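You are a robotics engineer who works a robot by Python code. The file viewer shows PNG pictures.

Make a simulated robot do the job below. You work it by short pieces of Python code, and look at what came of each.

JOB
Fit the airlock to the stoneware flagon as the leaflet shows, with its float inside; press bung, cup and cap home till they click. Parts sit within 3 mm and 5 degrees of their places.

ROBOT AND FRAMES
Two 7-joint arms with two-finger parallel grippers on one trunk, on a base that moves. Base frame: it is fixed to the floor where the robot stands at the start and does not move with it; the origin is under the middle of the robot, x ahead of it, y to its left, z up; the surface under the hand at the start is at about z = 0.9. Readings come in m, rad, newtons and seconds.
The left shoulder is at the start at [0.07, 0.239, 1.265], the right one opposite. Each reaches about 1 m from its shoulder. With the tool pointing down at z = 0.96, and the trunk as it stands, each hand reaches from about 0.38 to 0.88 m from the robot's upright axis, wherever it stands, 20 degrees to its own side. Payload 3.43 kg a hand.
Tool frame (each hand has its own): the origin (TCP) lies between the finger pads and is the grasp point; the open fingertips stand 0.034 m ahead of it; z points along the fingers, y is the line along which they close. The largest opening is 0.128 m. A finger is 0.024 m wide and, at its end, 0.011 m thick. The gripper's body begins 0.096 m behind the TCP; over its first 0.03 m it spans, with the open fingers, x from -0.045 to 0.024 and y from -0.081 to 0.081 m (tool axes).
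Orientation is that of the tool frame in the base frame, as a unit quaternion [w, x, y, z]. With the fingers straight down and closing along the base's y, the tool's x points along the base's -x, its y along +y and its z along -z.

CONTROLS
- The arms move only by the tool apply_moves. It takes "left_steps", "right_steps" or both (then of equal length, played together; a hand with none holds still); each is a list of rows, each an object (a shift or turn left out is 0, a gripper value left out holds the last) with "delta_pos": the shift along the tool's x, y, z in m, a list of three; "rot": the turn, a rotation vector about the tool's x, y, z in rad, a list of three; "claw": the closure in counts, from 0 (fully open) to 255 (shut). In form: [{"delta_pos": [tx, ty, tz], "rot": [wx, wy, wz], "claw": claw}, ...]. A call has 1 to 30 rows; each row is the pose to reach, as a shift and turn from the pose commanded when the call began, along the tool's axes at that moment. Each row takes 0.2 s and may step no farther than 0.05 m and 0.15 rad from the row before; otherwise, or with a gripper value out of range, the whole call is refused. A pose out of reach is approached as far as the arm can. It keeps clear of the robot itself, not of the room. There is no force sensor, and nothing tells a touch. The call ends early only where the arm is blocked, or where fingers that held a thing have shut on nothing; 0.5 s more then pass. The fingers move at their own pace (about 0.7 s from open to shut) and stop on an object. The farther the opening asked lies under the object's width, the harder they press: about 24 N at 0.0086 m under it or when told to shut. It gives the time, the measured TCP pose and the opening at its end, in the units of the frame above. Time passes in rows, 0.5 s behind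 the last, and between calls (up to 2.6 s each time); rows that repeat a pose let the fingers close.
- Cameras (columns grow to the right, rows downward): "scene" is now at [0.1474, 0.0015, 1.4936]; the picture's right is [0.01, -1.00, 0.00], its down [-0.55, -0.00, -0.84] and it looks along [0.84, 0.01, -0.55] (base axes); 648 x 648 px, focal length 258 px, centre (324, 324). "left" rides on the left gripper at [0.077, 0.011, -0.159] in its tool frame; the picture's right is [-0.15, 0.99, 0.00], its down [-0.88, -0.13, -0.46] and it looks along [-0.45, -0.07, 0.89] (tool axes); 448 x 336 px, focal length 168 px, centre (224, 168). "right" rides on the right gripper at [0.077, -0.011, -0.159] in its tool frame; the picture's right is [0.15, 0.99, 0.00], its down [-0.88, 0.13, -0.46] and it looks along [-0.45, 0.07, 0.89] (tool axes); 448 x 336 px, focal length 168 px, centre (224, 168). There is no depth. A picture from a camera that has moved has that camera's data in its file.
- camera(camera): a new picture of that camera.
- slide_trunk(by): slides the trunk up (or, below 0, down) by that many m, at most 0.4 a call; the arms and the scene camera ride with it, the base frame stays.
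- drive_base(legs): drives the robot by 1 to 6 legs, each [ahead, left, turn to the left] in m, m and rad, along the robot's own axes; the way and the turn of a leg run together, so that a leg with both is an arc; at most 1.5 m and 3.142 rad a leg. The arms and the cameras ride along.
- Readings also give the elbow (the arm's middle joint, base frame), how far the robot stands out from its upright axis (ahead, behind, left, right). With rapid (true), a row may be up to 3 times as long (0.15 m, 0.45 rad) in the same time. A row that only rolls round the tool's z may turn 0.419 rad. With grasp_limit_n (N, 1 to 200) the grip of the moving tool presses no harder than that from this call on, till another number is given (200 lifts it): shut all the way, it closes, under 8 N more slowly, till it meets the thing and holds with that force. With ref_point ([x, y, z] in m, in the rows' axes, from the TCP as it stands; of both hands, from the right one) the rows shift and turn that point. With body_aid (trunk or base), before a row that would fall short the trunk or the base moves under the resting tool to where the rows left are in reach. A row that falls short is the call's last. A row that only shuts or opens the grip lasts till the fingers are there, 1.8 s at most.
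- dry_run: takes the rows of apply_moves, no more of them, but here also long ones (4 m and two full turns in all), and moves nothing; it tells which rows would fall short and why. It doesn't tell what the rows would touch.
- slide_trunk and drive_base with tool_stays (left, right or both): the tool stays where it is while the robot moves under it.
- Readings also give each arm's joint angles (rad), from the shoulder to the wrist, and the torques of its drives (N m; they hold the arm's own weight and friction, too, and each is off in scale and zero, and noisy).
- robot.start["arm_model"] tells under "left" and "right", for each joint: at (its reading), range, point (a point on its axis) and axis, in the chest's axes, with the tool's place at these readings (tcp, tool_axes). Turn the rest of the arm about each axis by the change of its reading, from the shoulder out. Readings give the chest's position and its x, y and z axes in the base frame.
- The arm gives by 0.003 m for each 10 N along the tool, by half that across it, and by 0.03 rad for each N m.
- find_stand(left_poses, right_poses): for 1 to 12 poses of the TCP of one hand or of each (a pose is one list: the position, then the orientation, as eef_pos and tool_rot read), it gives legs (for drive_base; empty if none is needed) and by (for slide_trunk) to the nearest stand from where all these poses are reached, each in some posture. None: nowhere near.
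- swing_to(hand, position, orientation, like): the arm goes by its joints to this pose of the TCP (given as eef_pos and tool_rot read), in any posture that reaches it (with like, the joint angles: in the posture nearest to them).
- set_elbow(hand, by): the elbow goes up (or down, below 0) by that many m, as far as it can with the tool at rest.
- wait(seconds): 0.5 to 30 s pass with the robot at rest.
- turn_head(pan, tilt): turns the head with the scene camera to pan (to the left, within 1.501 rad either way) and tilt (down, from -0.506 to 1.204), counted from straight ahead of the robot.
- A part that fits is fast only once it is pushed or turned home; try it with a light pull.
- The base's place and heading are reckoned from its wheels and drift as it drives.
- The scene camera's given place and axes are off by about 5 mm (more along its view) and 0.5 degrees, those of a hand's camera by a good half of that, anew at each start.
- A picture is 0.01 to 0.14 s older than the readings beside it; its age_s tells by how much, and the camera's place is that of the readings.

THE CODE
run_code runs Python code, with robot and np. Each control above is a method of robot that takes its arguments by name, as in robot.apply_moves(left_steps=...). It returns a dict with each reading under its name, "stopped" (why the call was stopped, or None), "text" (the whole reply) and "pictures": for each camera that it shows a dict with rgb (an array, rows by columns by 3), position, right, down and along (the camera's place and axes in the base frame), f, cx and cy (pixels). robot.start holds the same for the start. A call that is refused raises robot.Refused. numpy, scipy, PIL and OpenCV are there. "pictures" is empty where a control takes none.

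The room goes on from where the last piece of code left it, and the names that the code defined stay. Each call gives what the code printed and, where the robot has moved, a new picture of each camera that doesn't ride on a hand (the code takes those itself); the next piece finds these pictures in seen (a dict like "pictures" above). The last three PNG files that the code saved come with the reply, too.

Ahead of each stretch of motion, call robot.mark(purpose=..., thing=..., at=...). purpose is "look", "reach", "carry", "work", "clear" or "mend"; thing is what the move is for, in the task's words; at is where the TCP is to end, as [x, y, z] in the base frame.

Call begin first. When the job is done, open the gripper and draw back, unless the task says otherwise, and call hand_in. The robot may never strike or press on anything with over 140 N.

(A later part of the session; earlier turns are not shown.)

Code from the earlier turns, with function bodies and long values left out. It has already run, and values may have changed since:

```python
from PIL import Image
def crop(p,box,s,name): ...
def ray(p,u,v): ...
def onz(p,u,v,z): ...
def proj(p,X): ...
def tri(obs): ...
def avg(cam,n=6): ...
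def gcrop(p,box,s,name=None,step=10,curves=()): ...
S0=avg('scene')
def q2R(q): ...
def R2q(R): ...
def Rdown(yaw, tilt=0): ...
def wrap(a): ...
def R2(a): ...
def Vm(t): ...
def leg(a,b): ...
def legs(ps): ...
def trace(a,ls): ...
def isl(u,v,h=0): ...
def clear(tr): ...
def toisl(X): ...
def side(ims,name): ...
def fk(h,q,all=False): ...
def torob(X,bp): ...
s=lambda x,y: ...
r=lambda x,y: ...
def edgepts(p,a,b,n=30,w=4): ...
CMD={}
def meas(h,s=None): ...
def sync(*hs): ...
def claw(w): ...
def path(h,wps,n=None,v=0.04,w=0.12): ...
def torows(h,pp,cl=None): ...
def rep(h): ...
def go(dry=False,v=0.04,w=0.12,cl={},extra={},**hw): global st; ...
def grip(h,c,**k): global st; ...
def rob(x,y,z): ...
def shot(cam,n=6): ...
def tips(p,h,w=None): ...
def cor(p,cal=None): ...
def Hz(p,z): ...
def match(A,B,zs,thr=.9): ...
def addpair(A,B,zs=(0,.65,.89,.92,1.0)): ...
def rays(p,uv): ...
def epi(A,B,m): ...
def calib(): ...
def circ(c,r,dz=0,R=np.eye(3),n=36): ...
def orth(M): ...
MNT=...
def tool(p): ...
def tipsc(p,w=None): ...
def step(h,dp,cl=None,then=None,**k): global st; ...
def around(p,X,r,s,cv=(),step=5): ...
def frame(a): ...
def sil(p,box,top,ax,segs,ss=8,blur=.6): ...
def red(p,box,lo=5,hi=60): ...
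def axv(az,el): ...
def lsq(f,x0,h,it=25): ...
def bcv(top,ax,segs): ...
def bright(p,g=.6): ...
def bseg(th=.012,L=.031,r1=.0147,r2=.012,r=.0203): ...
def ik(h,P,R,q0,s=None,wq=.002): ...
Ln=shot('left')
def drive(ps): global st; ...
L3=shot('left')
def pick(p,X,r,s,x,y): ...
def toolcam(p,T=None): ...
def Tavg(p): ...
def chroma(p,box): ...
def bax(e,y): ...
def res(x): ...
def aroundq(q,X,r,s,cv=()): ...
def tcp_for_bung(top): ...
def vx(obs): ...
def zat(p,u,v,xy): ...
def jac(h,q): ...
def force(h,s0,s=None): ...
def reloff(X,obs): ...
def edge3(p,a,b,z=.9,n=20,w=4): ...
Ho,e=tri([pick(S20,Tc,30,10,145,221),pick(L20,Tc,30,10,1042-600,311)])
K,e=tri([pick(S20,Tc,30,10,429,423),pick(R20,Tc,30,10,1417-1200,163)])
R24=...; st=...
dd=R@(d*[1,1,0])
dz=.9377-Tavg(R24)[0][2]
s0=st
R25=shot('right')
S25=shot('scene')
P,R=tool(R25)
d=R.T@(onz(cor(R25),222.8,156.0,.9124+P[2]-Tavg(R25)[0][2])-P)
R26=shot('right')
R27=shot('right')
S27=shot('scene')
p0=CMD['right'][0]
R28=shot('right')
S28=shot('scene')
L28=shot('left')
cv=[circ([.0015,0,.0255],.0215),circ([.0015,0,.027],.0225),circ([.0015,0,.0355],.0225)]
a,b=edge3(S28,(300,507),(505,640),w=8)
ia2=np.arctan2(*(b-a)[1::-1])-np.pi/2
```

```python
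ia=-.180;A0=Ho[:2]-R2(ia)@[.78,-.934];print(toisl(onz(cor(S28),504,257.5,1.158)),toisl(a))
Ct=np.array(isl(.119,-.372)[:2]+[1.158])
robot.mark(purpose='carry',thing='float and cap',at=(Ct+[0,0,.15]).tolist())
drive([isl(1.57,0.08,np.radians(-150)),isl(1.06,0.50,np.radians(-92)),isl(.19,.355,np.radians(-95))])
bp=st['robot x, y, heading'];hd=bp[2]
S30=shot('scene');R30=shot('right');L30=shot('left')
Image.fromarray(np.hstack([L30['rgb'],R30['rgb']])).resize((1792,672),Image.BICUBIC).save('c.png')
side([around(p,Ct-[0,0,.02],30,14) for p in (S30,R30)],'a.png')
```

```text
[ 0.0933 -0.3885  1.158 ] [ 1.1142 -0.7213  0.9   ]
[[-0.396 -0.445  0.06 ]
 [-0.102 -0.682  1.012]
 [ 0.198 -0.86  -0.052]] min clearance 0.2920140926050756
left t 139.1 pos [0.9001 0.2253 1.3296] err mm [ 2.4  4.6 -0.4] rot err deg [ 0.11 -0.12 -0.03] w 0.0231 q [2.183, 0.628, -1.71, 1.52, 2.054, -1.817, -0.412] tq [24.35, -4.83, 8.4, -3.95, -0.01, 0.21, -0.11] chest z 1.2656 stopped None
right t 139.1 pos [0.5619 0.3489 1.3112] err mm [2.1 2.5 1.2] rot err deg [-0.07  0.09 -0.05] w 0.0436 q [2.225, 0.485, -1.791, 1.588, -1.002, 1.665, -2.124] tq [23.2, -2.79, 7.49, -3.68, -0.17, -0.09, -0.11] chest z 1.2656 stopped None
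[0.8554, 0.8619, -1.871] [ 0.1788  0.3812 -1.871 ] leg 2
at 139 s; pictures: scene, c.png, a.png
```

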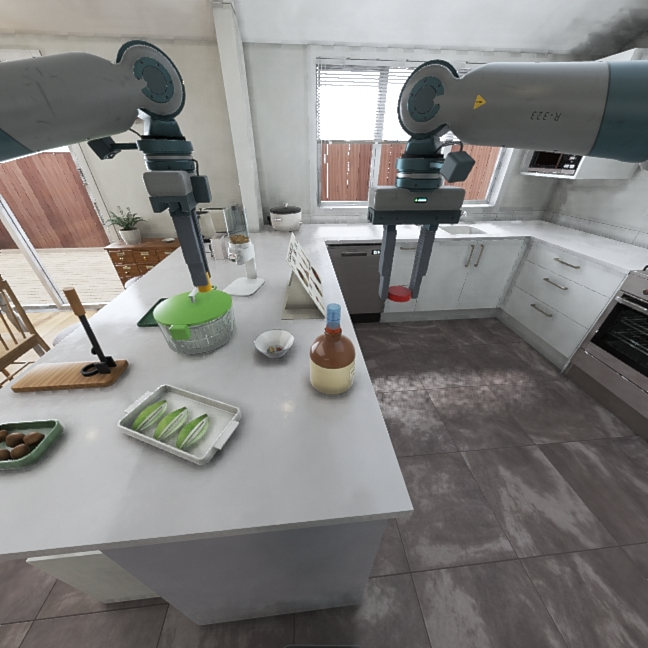

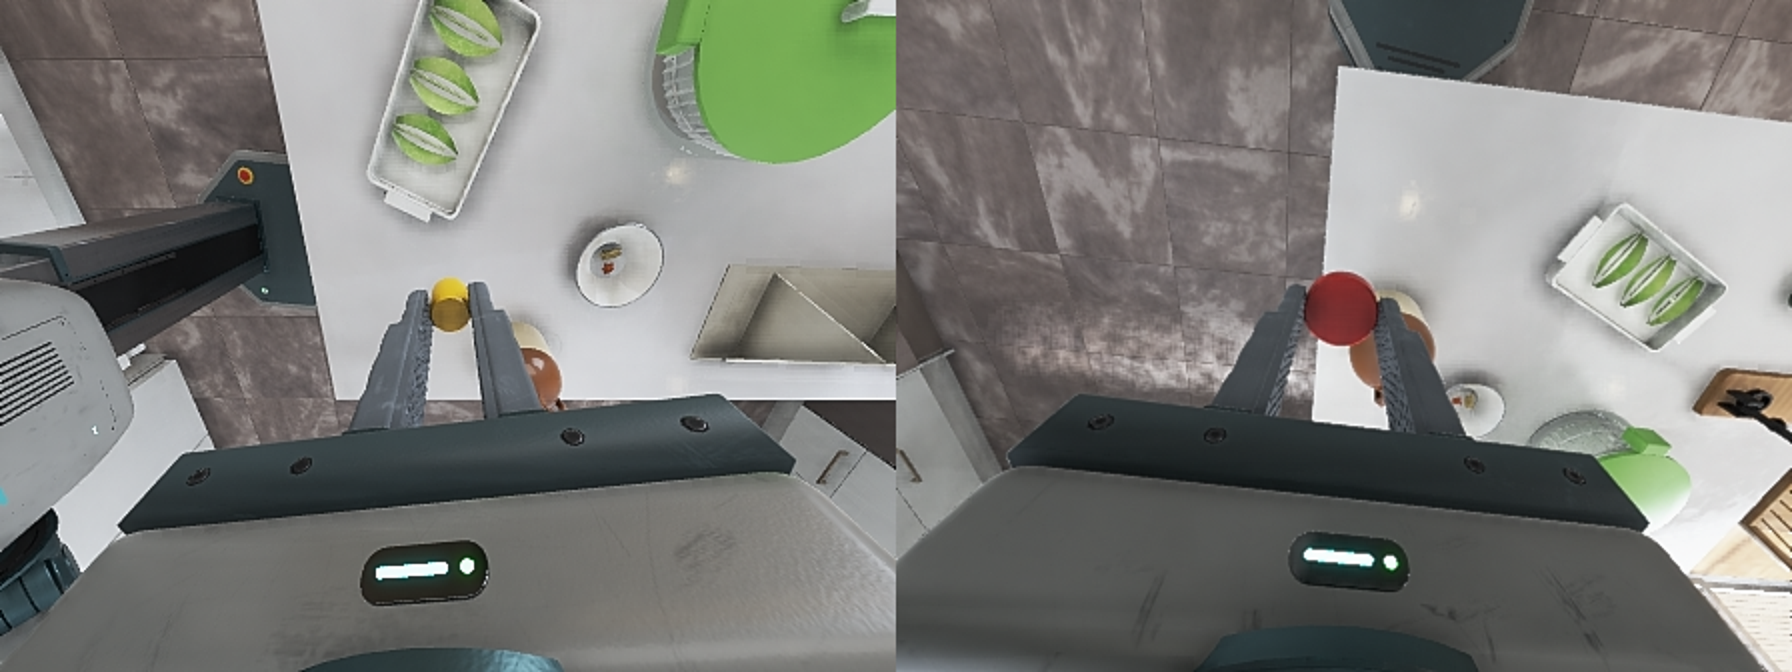

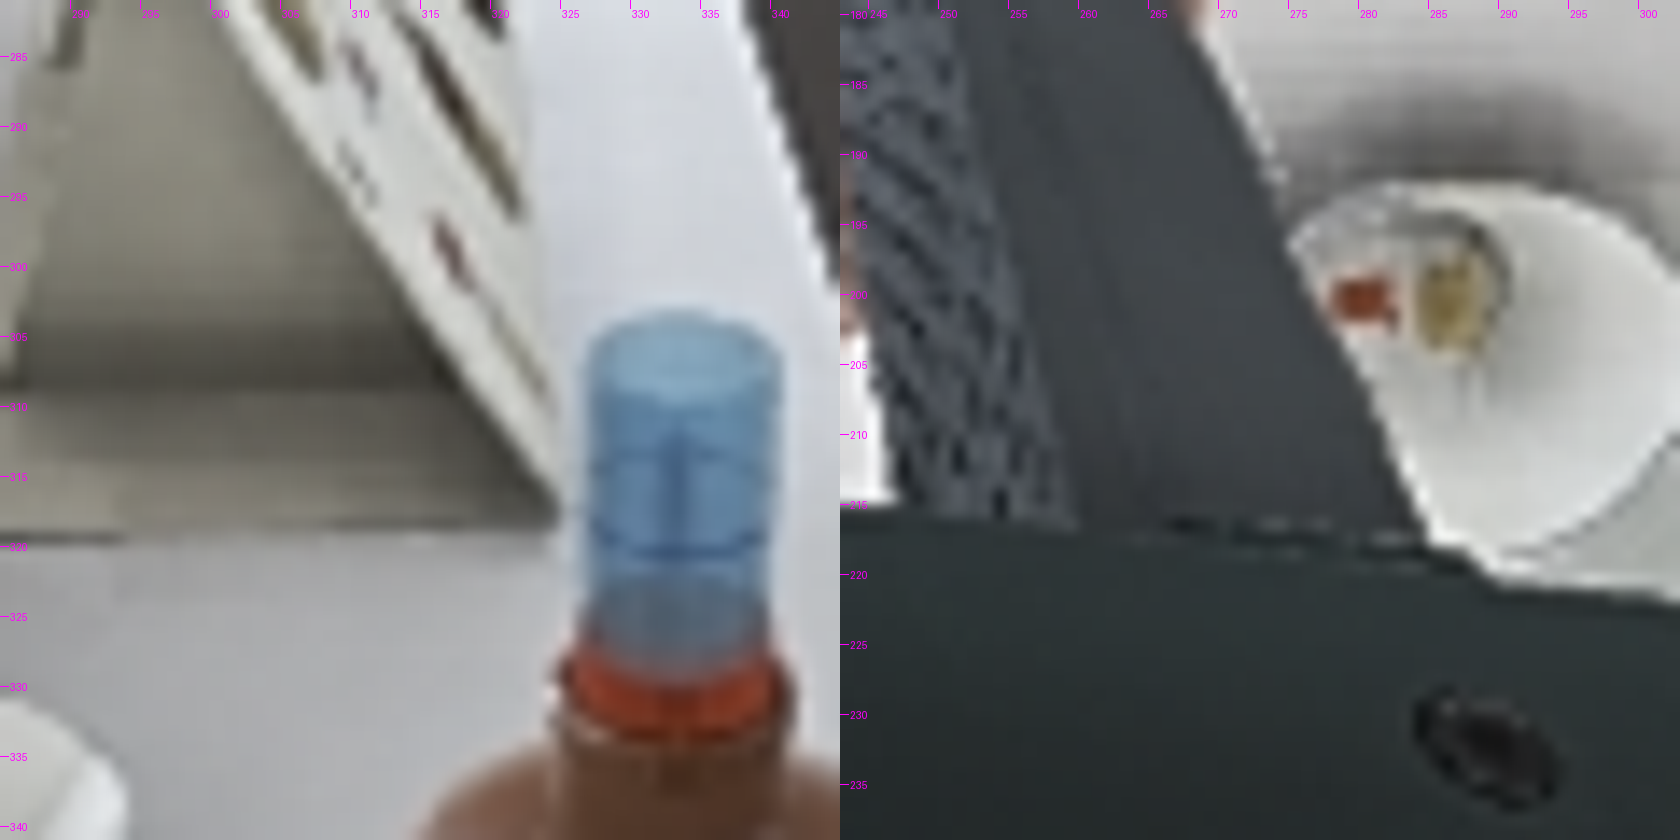

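```python
Ct=onz(cor(S30),333.85+.6,306.7+.1,1.158);print(Ct,torob(Ct,bp))
for h,p in (('left',L30),('right',R30)): CMD[h]=(Tavg(p)[0],orth(Tavg(p)[1]*2+CMD[h][1]))
RF=Rdown(hd-1.33);tg=Ct+[0,0,.053+.022]
hw=dict(left=[(tg+[.035,.015,.055],RF),(tg,RF)],right=[(rob(.60,-.25,1.29),Rdown(hd+.05))])
pl=path('left',hw['left'],v=.035);pr=path('right',hw['right'],6);pr+=[pr[-1]]*(len(pl)-6)
a=dict(right_steps=torows('right',pr),left_steps=torows('left',pl));t_=robot.dry_run(**a)['text'];print(t_)
if 'every row' in t_:
    robot.mark(purpose='carry',thing='float',at=(Ct+[0,0,.036]).tolist())
    st=robot.apply_moves(**a);CMD['right']=pr[-1];CMD['left']=pl[-1];rep('right');rep('left')
    S31=shot('scene');R31=shot('right');L31=shot('left')
    def flcv(T):
        P,R=T;return [circ(P+R@[0,0,z],.012,0,R) for z in (.021,.053)]
    cv=[circ(Ct,.0185),circ(Ct,.0185,-.0565)]+flcv(Tavg(L31))
    side([around(S31,Ct,24,12,cv),around(R31,Ct,26,12,cv),around(L31,Ct,28,12,cv)],'a.png');around(L31,Ct,28,16).save('b.png')
```

```text
[0.617  0.1576 1.158 ] [ 0.7433 -0.0195  1.158 ]
every row is in reach
right t 142.8 pos [0.4381 0.3634 1.2892] err mm [-1.1  0.7 -0.8] rot err deg [-0.09 -0.07 -0.05] w 0.0436 q [2.197, 0.688, -1.833, 1.59, -1.096, 1.712, -2.318] tq [22.47, -5.54, 8.31, -2.45, -0.15, -0.19, 0.01] chest z 1.2657 stopped None
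left t 142.8 pos [0.616  0.1559 1.2318] err mm [-1.  -1.7 -1.2] rot err deg [ 0.11 -0.23 -0.03] w 0.0231 q [1.923, -0.08, -1.752, 0.639, 1.944, -1.73, -0.613] tq [31.43, 2.56, 5.38, -2.43, -0.01, 0.0, -0.05] chest z 1.2657 stopped None
at 143 s; pictures: scene, a.png, b.png
```

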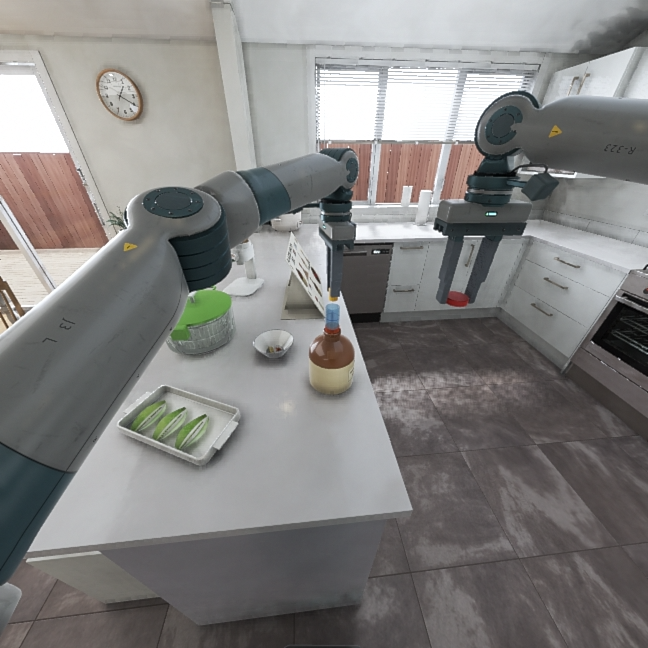

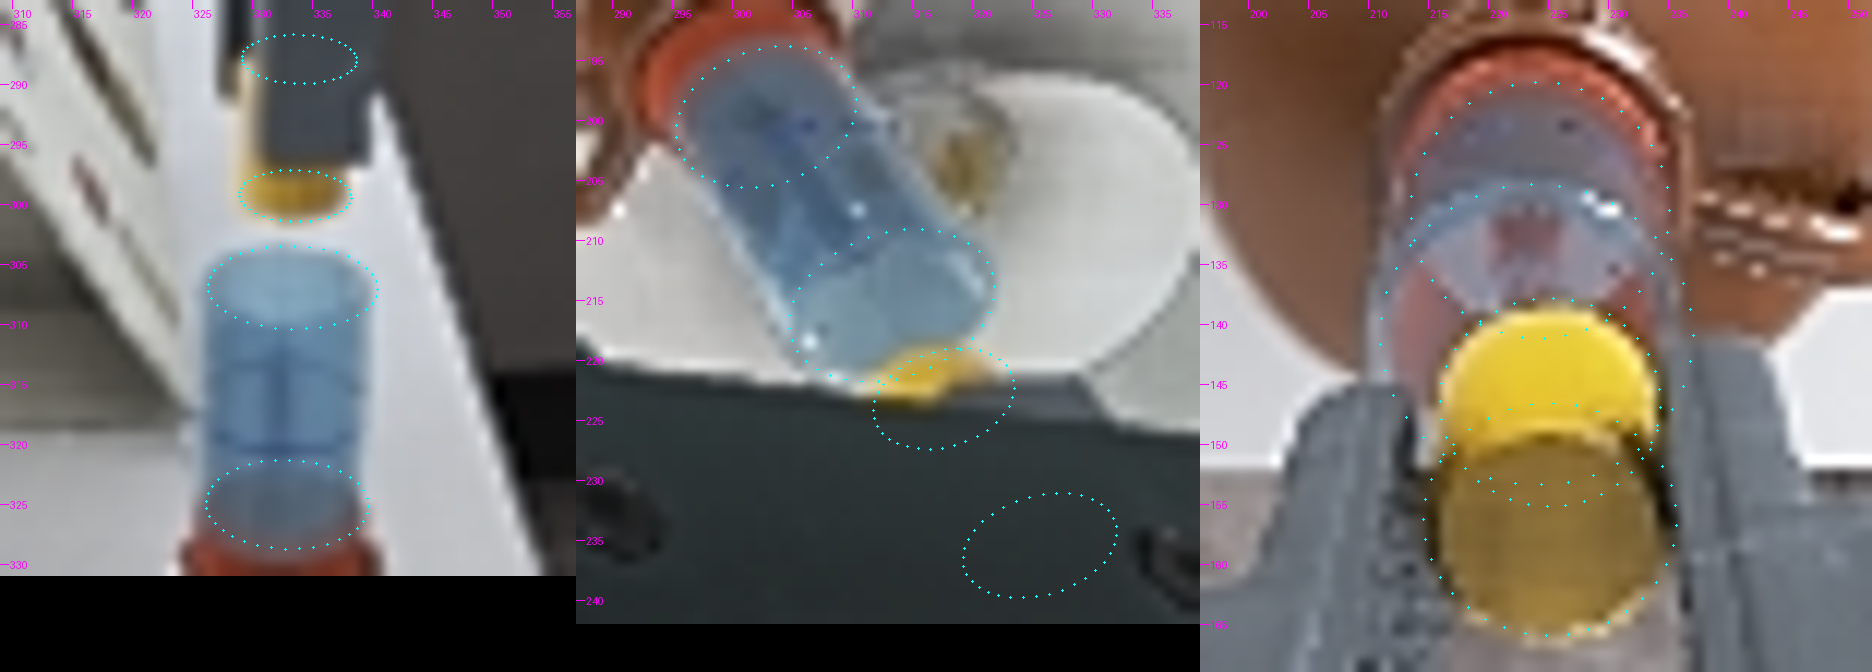

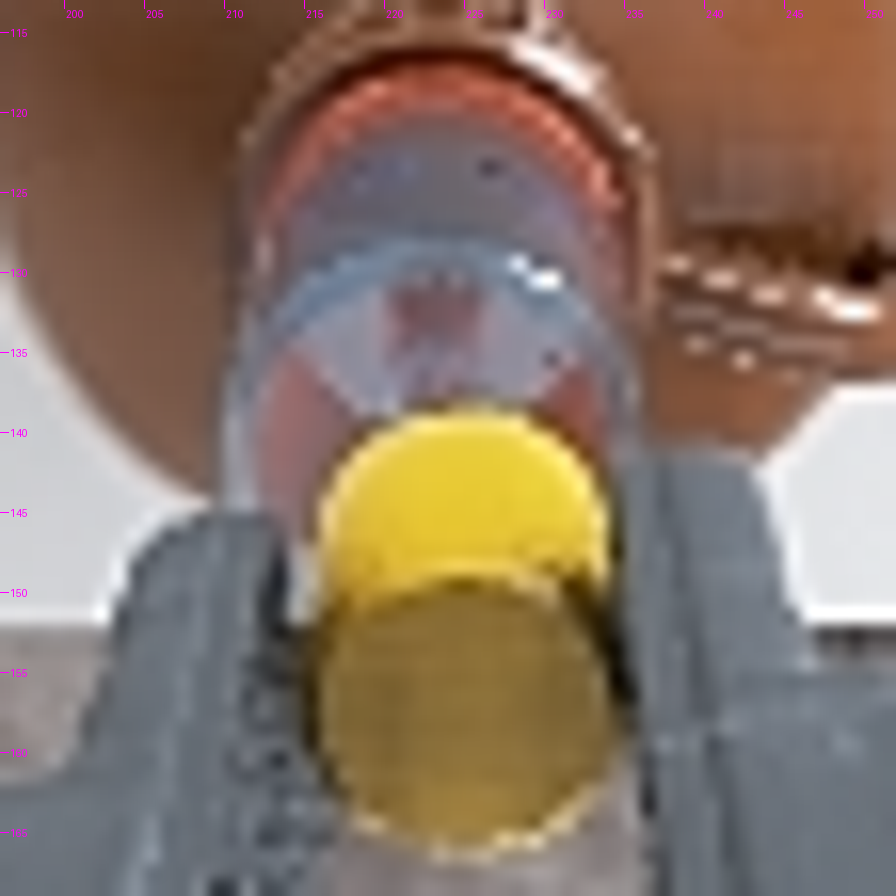

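```python
P,R=Tavg(L31);tip=P+R@[0,0,.053]
e=reloff(Ct,[(S31,0,-.2,.3),(L31,0,-.7,.25),(L31,1,-.5,.5)]);d=(Ct-tip)[:2]+e;dz=1.158+.036-P[2];print(Ct-tip,e,d,dz);s0=st
step('left',[np.r_[d*.7,-.005],np.r_[d,-.014],np.r_[d,-.024],np.r_[d,dz+.005],np.r_[d,dz]]);print(force('left',s0))
S32=shot('scene');R32=shot('right');L32=shot('left');print(Tavg(L32)[0])
side([around(S32,Ct,24,12),around(R32,Ct,26,12),around(L32,Ct,28,12)],'a.png')
```

```text
[ 0.0006  0.0016 -0.0214] [0.0009 0.0008] [0.0014 0.0024] -0.03840846926962804
left t 144.3 pos [0.6178 0.1583 1.1964] err mm [-0.7 -1.7  1.8] rot err deg [-0.12 -0.11 -0.03] w 0.0231 q [1.88, -0.033, -1.745, 0.763, 1.913, -1.667, -0.545] tq [26.97, 2.15, 6.32, -2.53, 0.17, -0.28, -0.02] chest z 1.2661 stopped None
[-0.4 -1.3  4.7]
[0.6183 0.1584 1.1966]
at 144 s; pictures: scene, a.png
```

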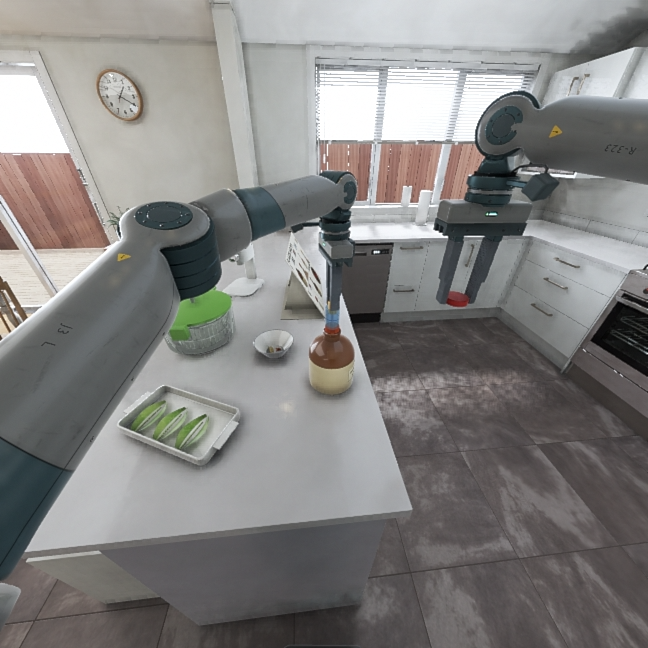

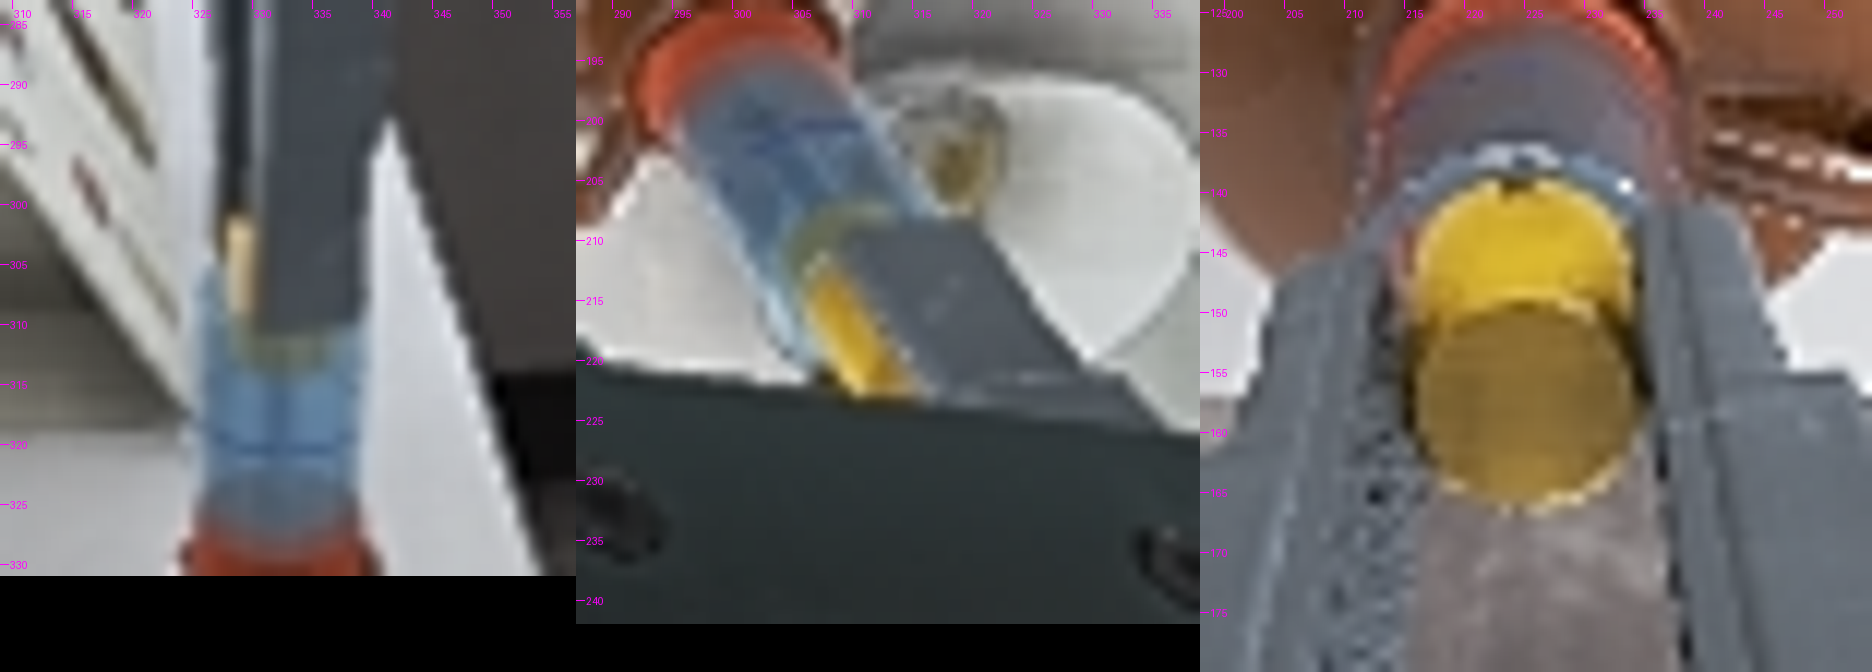

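```python
q=toolcam(L32);zr=Tavg(L32)[0][2]-1.1585
cv=[circ([0,0,.021],.012),circ([0,0,.053],.012),circ([0,0,zr],.0185),circ([0,0,zr+.057],.0185),circ([0,0,zr+.069],.02)]
side([aroundq(q,[0,0,.05],26,16,cv),aroundq(q,[0,0,.05],26,16)],'a.png')
cv=[circ([0,0,-.008],.0185),circ([0,0,.006],.0045)]
side([aroundq(toolcam(L3),[0,0,0],22,18,cv),aroundq(toolcam(Ln),[0,0,0],22,18,cv)],'b.png')
cv=[circ(Ct,.0185)]+flcv(Tavg(L32))+[tipsc(L32)]
side([around(S32,Ct-[0,0,.01],18,22,cv),gcrop(S0,(448,385,480,422),22),gcrop(S0,(582,345,614,385),20)],'c.png')
print(Tavg(L32)[0],Ct)
```

```text
[0.6183 0.1584 1.1966] [0.617  0.1576 1.158 ]
at 144 s; pictures: a.png, b.png
```

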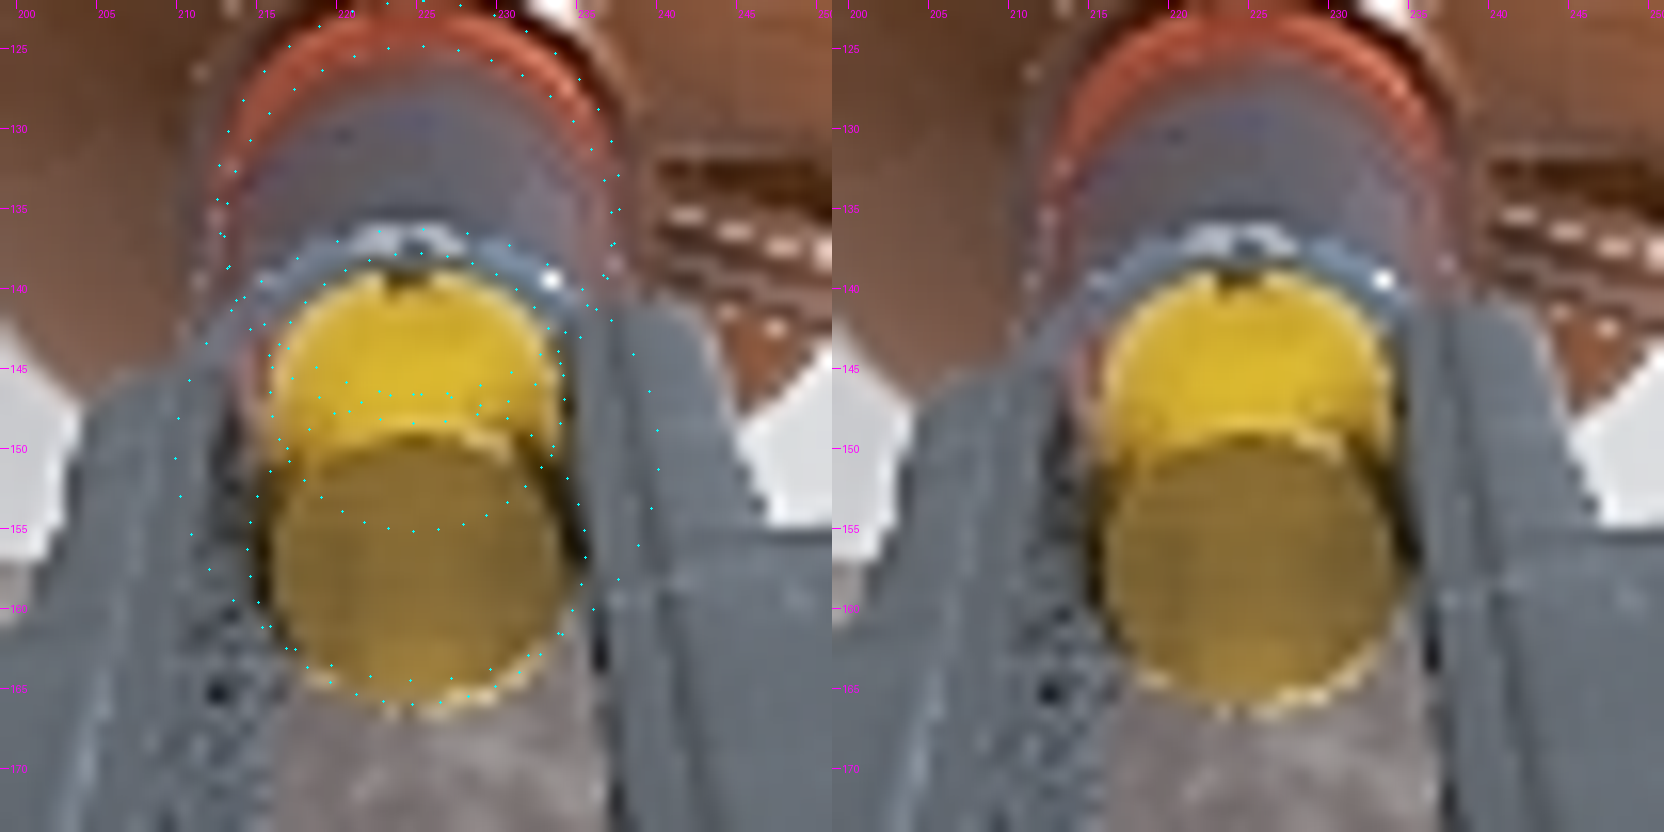

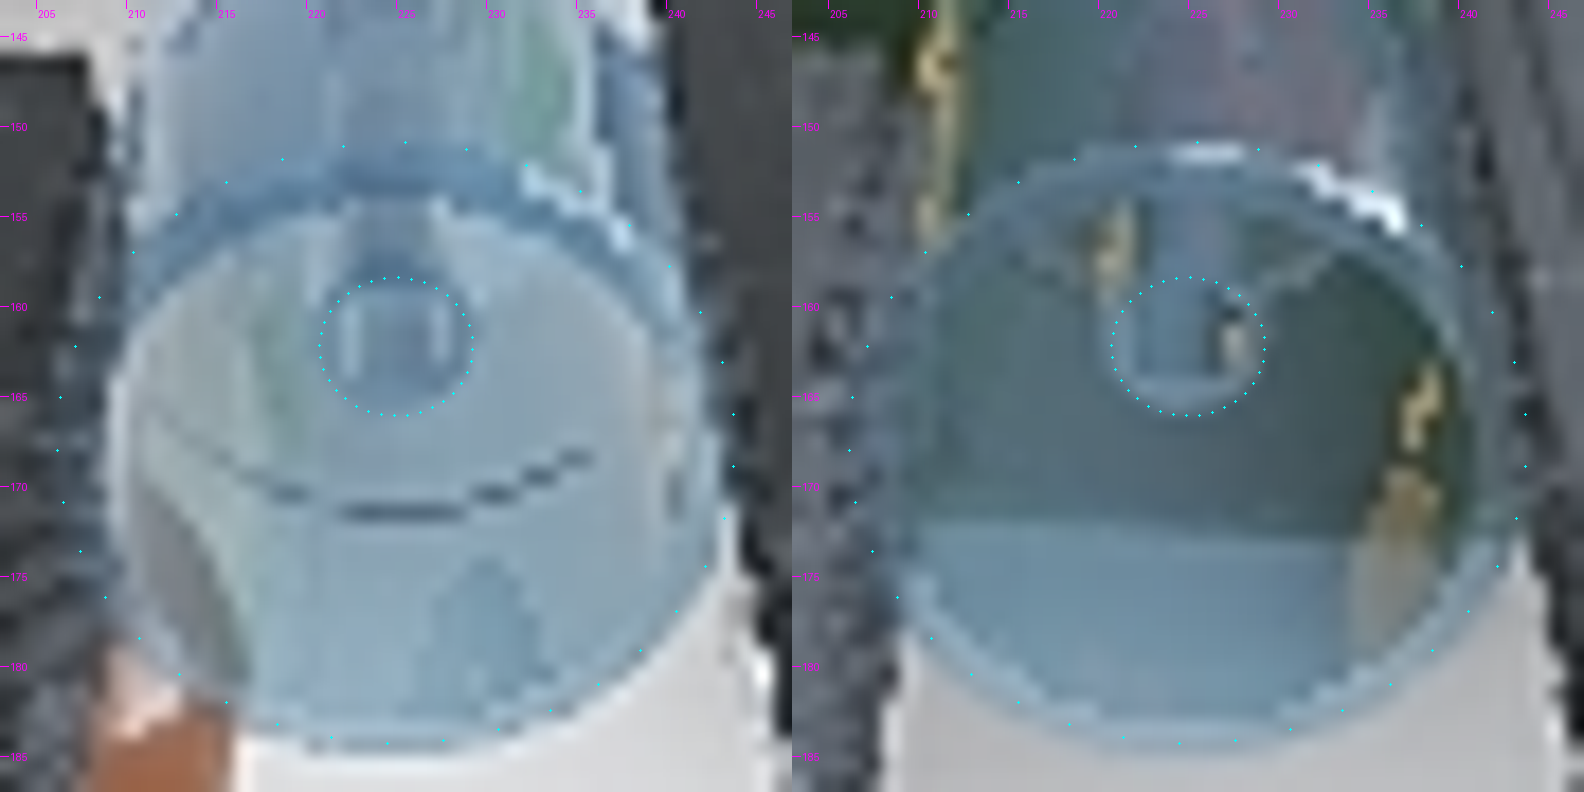

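```python
S33=shot('scene',12);R33=shot('right',12);L33=shot('left',12);print(L33['position']-L32['position'],tool(L33)[0],tool(L31)[0],L31['T']['left'][0])
cv=[circ(Ct,.0185),circ(Ct,.0045,-.015)]+flcv(Tavg(L32))+[tipsc(L32)]
side([around(S33,Ct-[0,0,.015],18,22,cv),around(S33,Ct-[0,0,.015],18,22)],'d.png')
side([around(R33,Ct-[0,0,.015],20,20,cv),around(R33,Ct-[0,0,.015],20,20)],'e.png')
side([gcrop(S0,(448,385,480,422),20),gcrop(S0,(582,345,614,385),18),gcrop(S0,(602,324,632,346),16)],'f.png')
```

```text
[0. 0. 0.] [0.6188 0.1585 1.1968] [0.6165 0.1561 1.233 ] [0.616  0.1559 1.2318]
at 144 s; pictures: d.png, e.png, f.png
```

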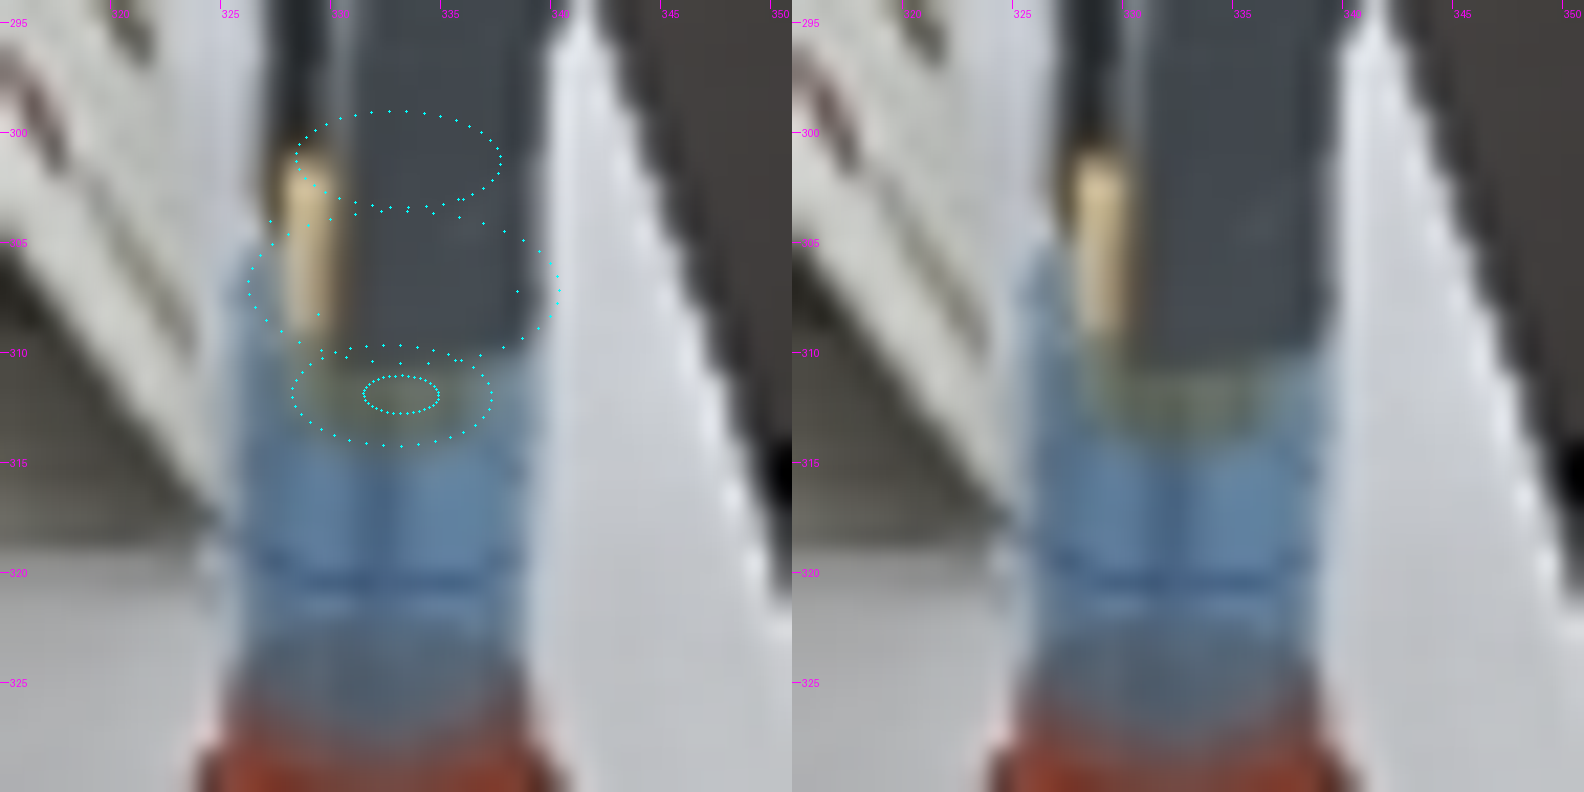

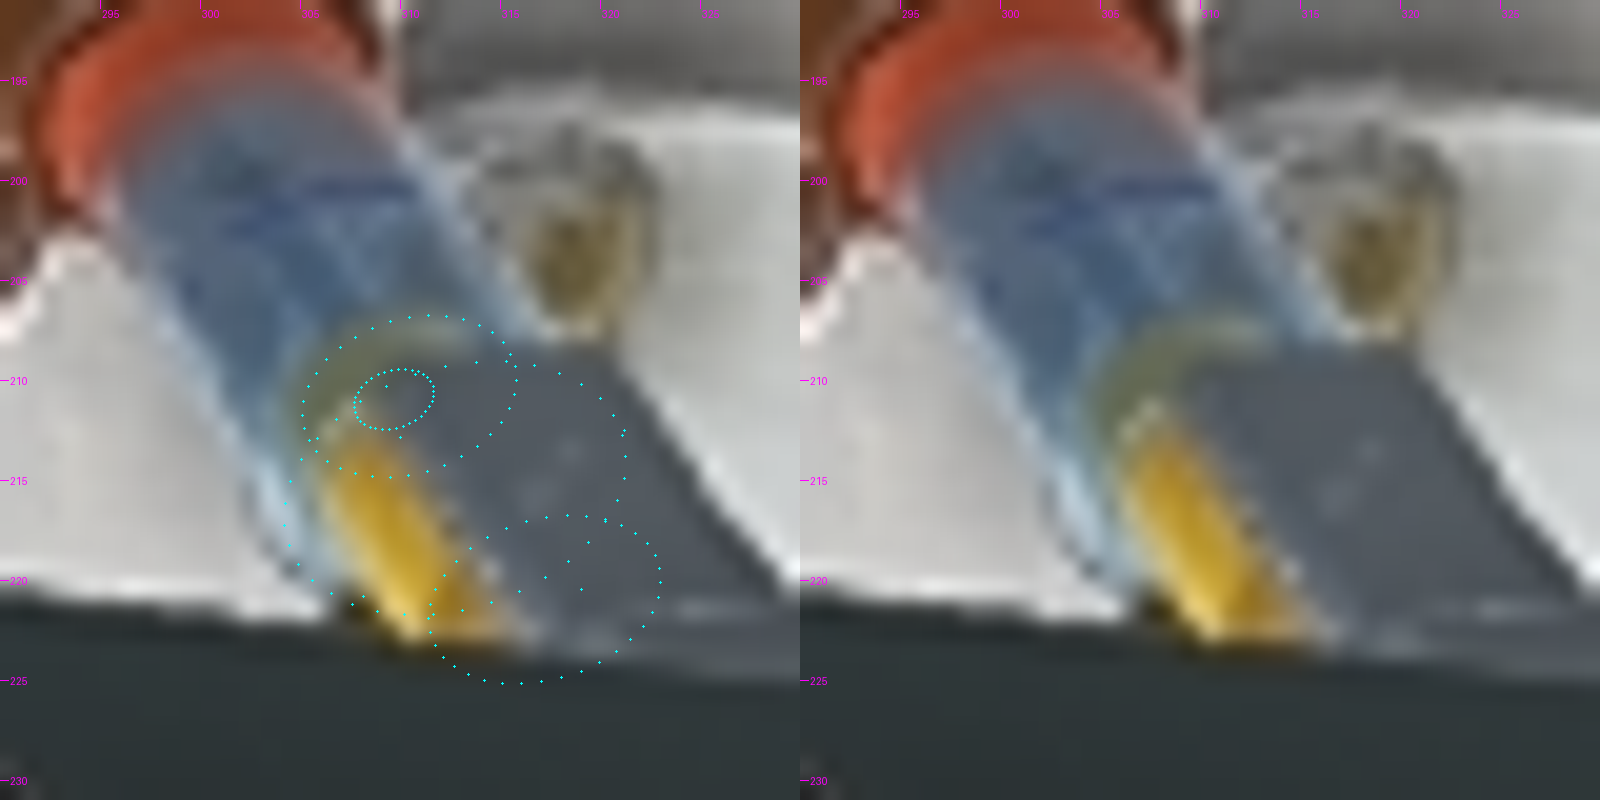

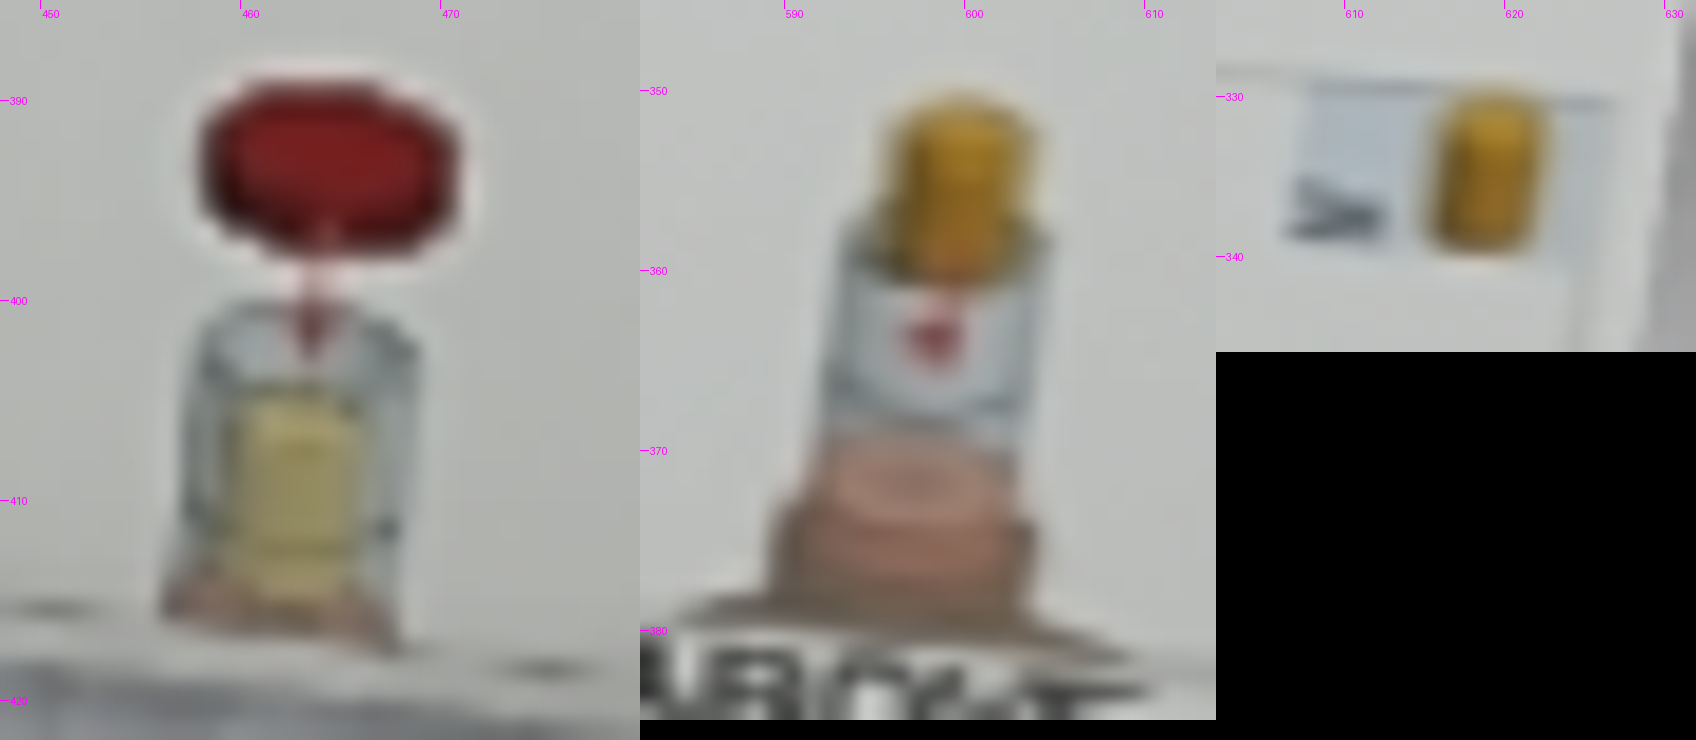

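```python
step('left',RF@[.0009,0,-.0015]);print(force('left',s0))
robot.mark(purpose='clear',thing='float',at=rob(.6,.22,1.3).tolist())
grip('left',claw(.031));print(force('left',s0))
S34=shot('scene');R34=shot('right');L34=shot('left');print(Tavg(L34)[0])
side([around(S34,Ct-[0,0,.015],20,15),around(R34,Ct-[0,0,.015],22,14),around(L34,Ct,26,12)],'a.png')
```

```text
left t 144.8 pos [0.6179 0.158  1.1964] err mm [-1.5 -2.   0.3] rot err deg [ 0.    0.   -0.03] w 0.0231 q [1.88, -0.031, -1.744, 0.763, 1.913, -1.669, -0.546] tq [29.34, 4.0, 5.29, -2.62, -0.28, -0.42, 0.1] chest z 1.2659 stopped None
[-2.   0.2  2.2]
left t 145.6 pos [0.6187 0.1588 1.1961] err mm [-0.7 -1.2  0. ] rot err deg [-0.   -0.11 -0.03] w 0.0311 q [1.88, -0.03, -1.744, 0.764, 1.913, -1.669, -0.546] tq [29.89, 0.98, 5.79, -2.68, 0.05, 0.16, -0.03] chest z 1.266 stopped None
[ 1.  -0.   1.8]
[0.6192 0.1587 1.1964]
at 146 s; pictures: scene, a.png
```

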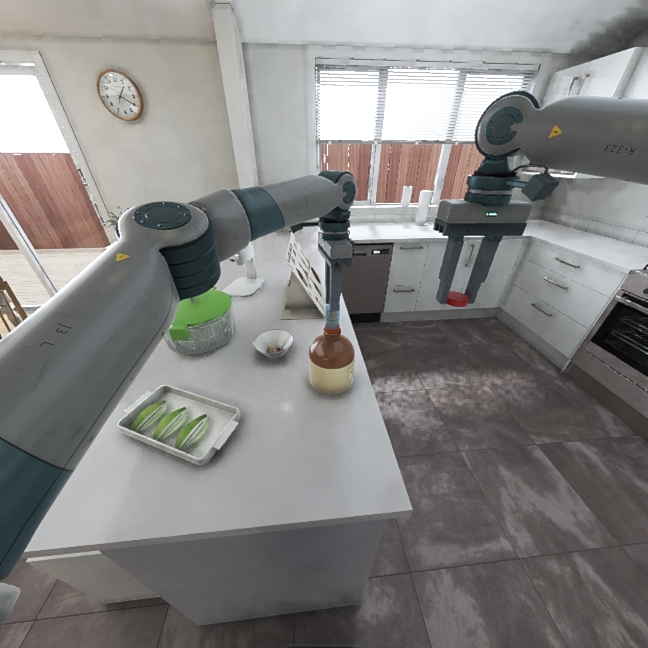

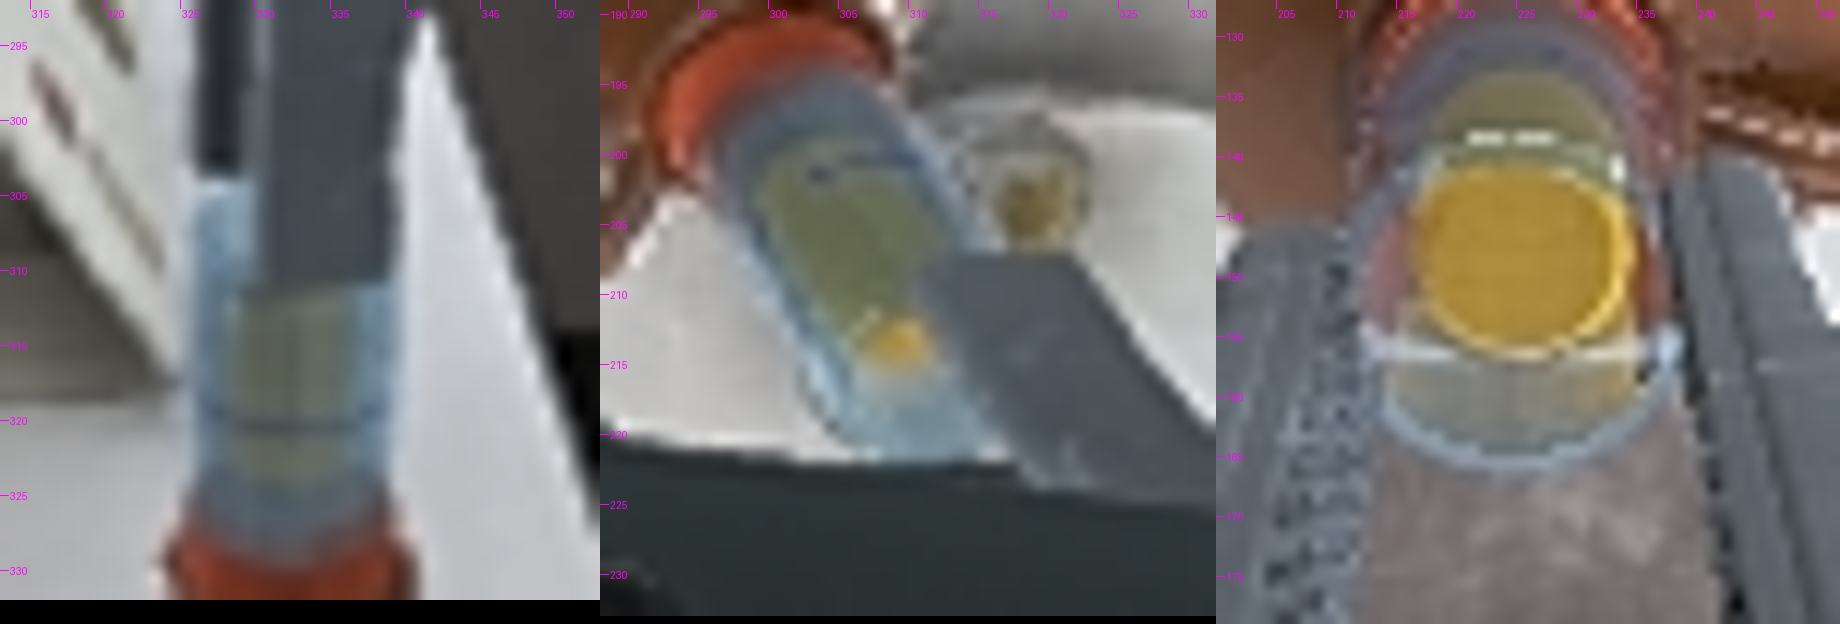

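```python
Ct=np.array([.6172,.1585,1.1585])
RV=Rdown(hd-1.30,.85);camp=Ct-.32*axv(hd-1.30,0)+[0,0,.06];PV=camp-RV@MNT['left'][0];print(torob(PV,bp))
p0=CMD['left'][0]
pl=path('left',[(p0+[0,0,.022]+RF@[.006,0,0],None),((p0+PV)/2+[0,0,.03],Rdown(hd-1.3,.4)),(PV,RV)],10);pl+=[pl[-1]]*4
RK=CMD['right'][1];kc=np.array([.0013,0,.0357])
tg=Ct+[0,0,.016]-RK@kc
pr=[CMD['right']]*3+path('right',[(tg+[-.025,.03,.045],RK),(tg,RK)],11)
print([np.linalg.norm(a[0]-.13*a[1][:,2]-b[0]+.13*b[1][:,2]).round(3) for a,b in zip(pr,pl)])
a=dict(right_steps=torows('right',pr),left_steps=torows('left',pl,0));t_=robot.dry_run(**a)['text'];print(t_)
if 'every row' in t_:
    robot.mark(purpose='carry',thing='cap',at=(Ct+[0,0,.028]).tolist())
    st=robot.apply_moves(**a);CMD['right']=pr[-1];CMD['left']=pl[-1];rep('right');rep('left')
    S35=shot('scene');R35=shot('right');L35=shot('left')
    def capcv(T):
        P,R=T;return [circ(P+R@[.0013,0,z],r,0,R) for z,r in ((.0247,.021),(.0357,.0225))]
    cv=[circ(Ct,.0185),circ(Ct,.0185,-.057),circ(Ct,.012,-.0125),circ(Ct,.012,-.0445)]+capcv(Tavg(R35))
    side([around(S35,Ct,24,12,cv),around(L35,Ct,36,10,cv),around(R35,Ct,28,10,cv)],'a.png');side([around(L35,Ct,36,12),around(R35,Ct,28,15)],'b.png')
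```

```text
[0.6918 0.1214 1.1711]
[np.float64(0.284), np.float64(0.293), np.float64(0.317), np.float64(0.332), np.float64(0.335), np.float64(0.331), np.float64(0.332), np.float64(0.339), np.float64(0.338), np.float64(0.327), np.float64(0.306), np.float64(0.285), np.float64(0.268), np.float64(0.261)]
every row is in reach
right t 149.9 pos [0.6131 0.1579 1.2096] err mm [-3.8  0.7 -0.6] rot err deg [-0.07  0.09 -0.05] w 0.0436 q [1.937, 0.059, -1.831, 0.848, -1.147, 1.639, -2.435] tq [29.87, 0.65, 6.27, -2.46, -0.09, 0.02, -0.1] chest z 1.2653 stopped None
left t 149.9 pos [0.7665 0.1633 1.1696] err mm [-0.3 -1.8 -1.5] rot err deg [-0.05 -0.29  0.2 ] w 0.1276 q [1.637, 0.782, -1.497, 1.634, 2.032, -0.932, -0.557] tq [25.95, 0.06, 11.79, -0.37, 0.42, 0.8, -0.06] chest z 1.2653 stopped None
at 150 s; pictures: scene, a.png, b.png
```

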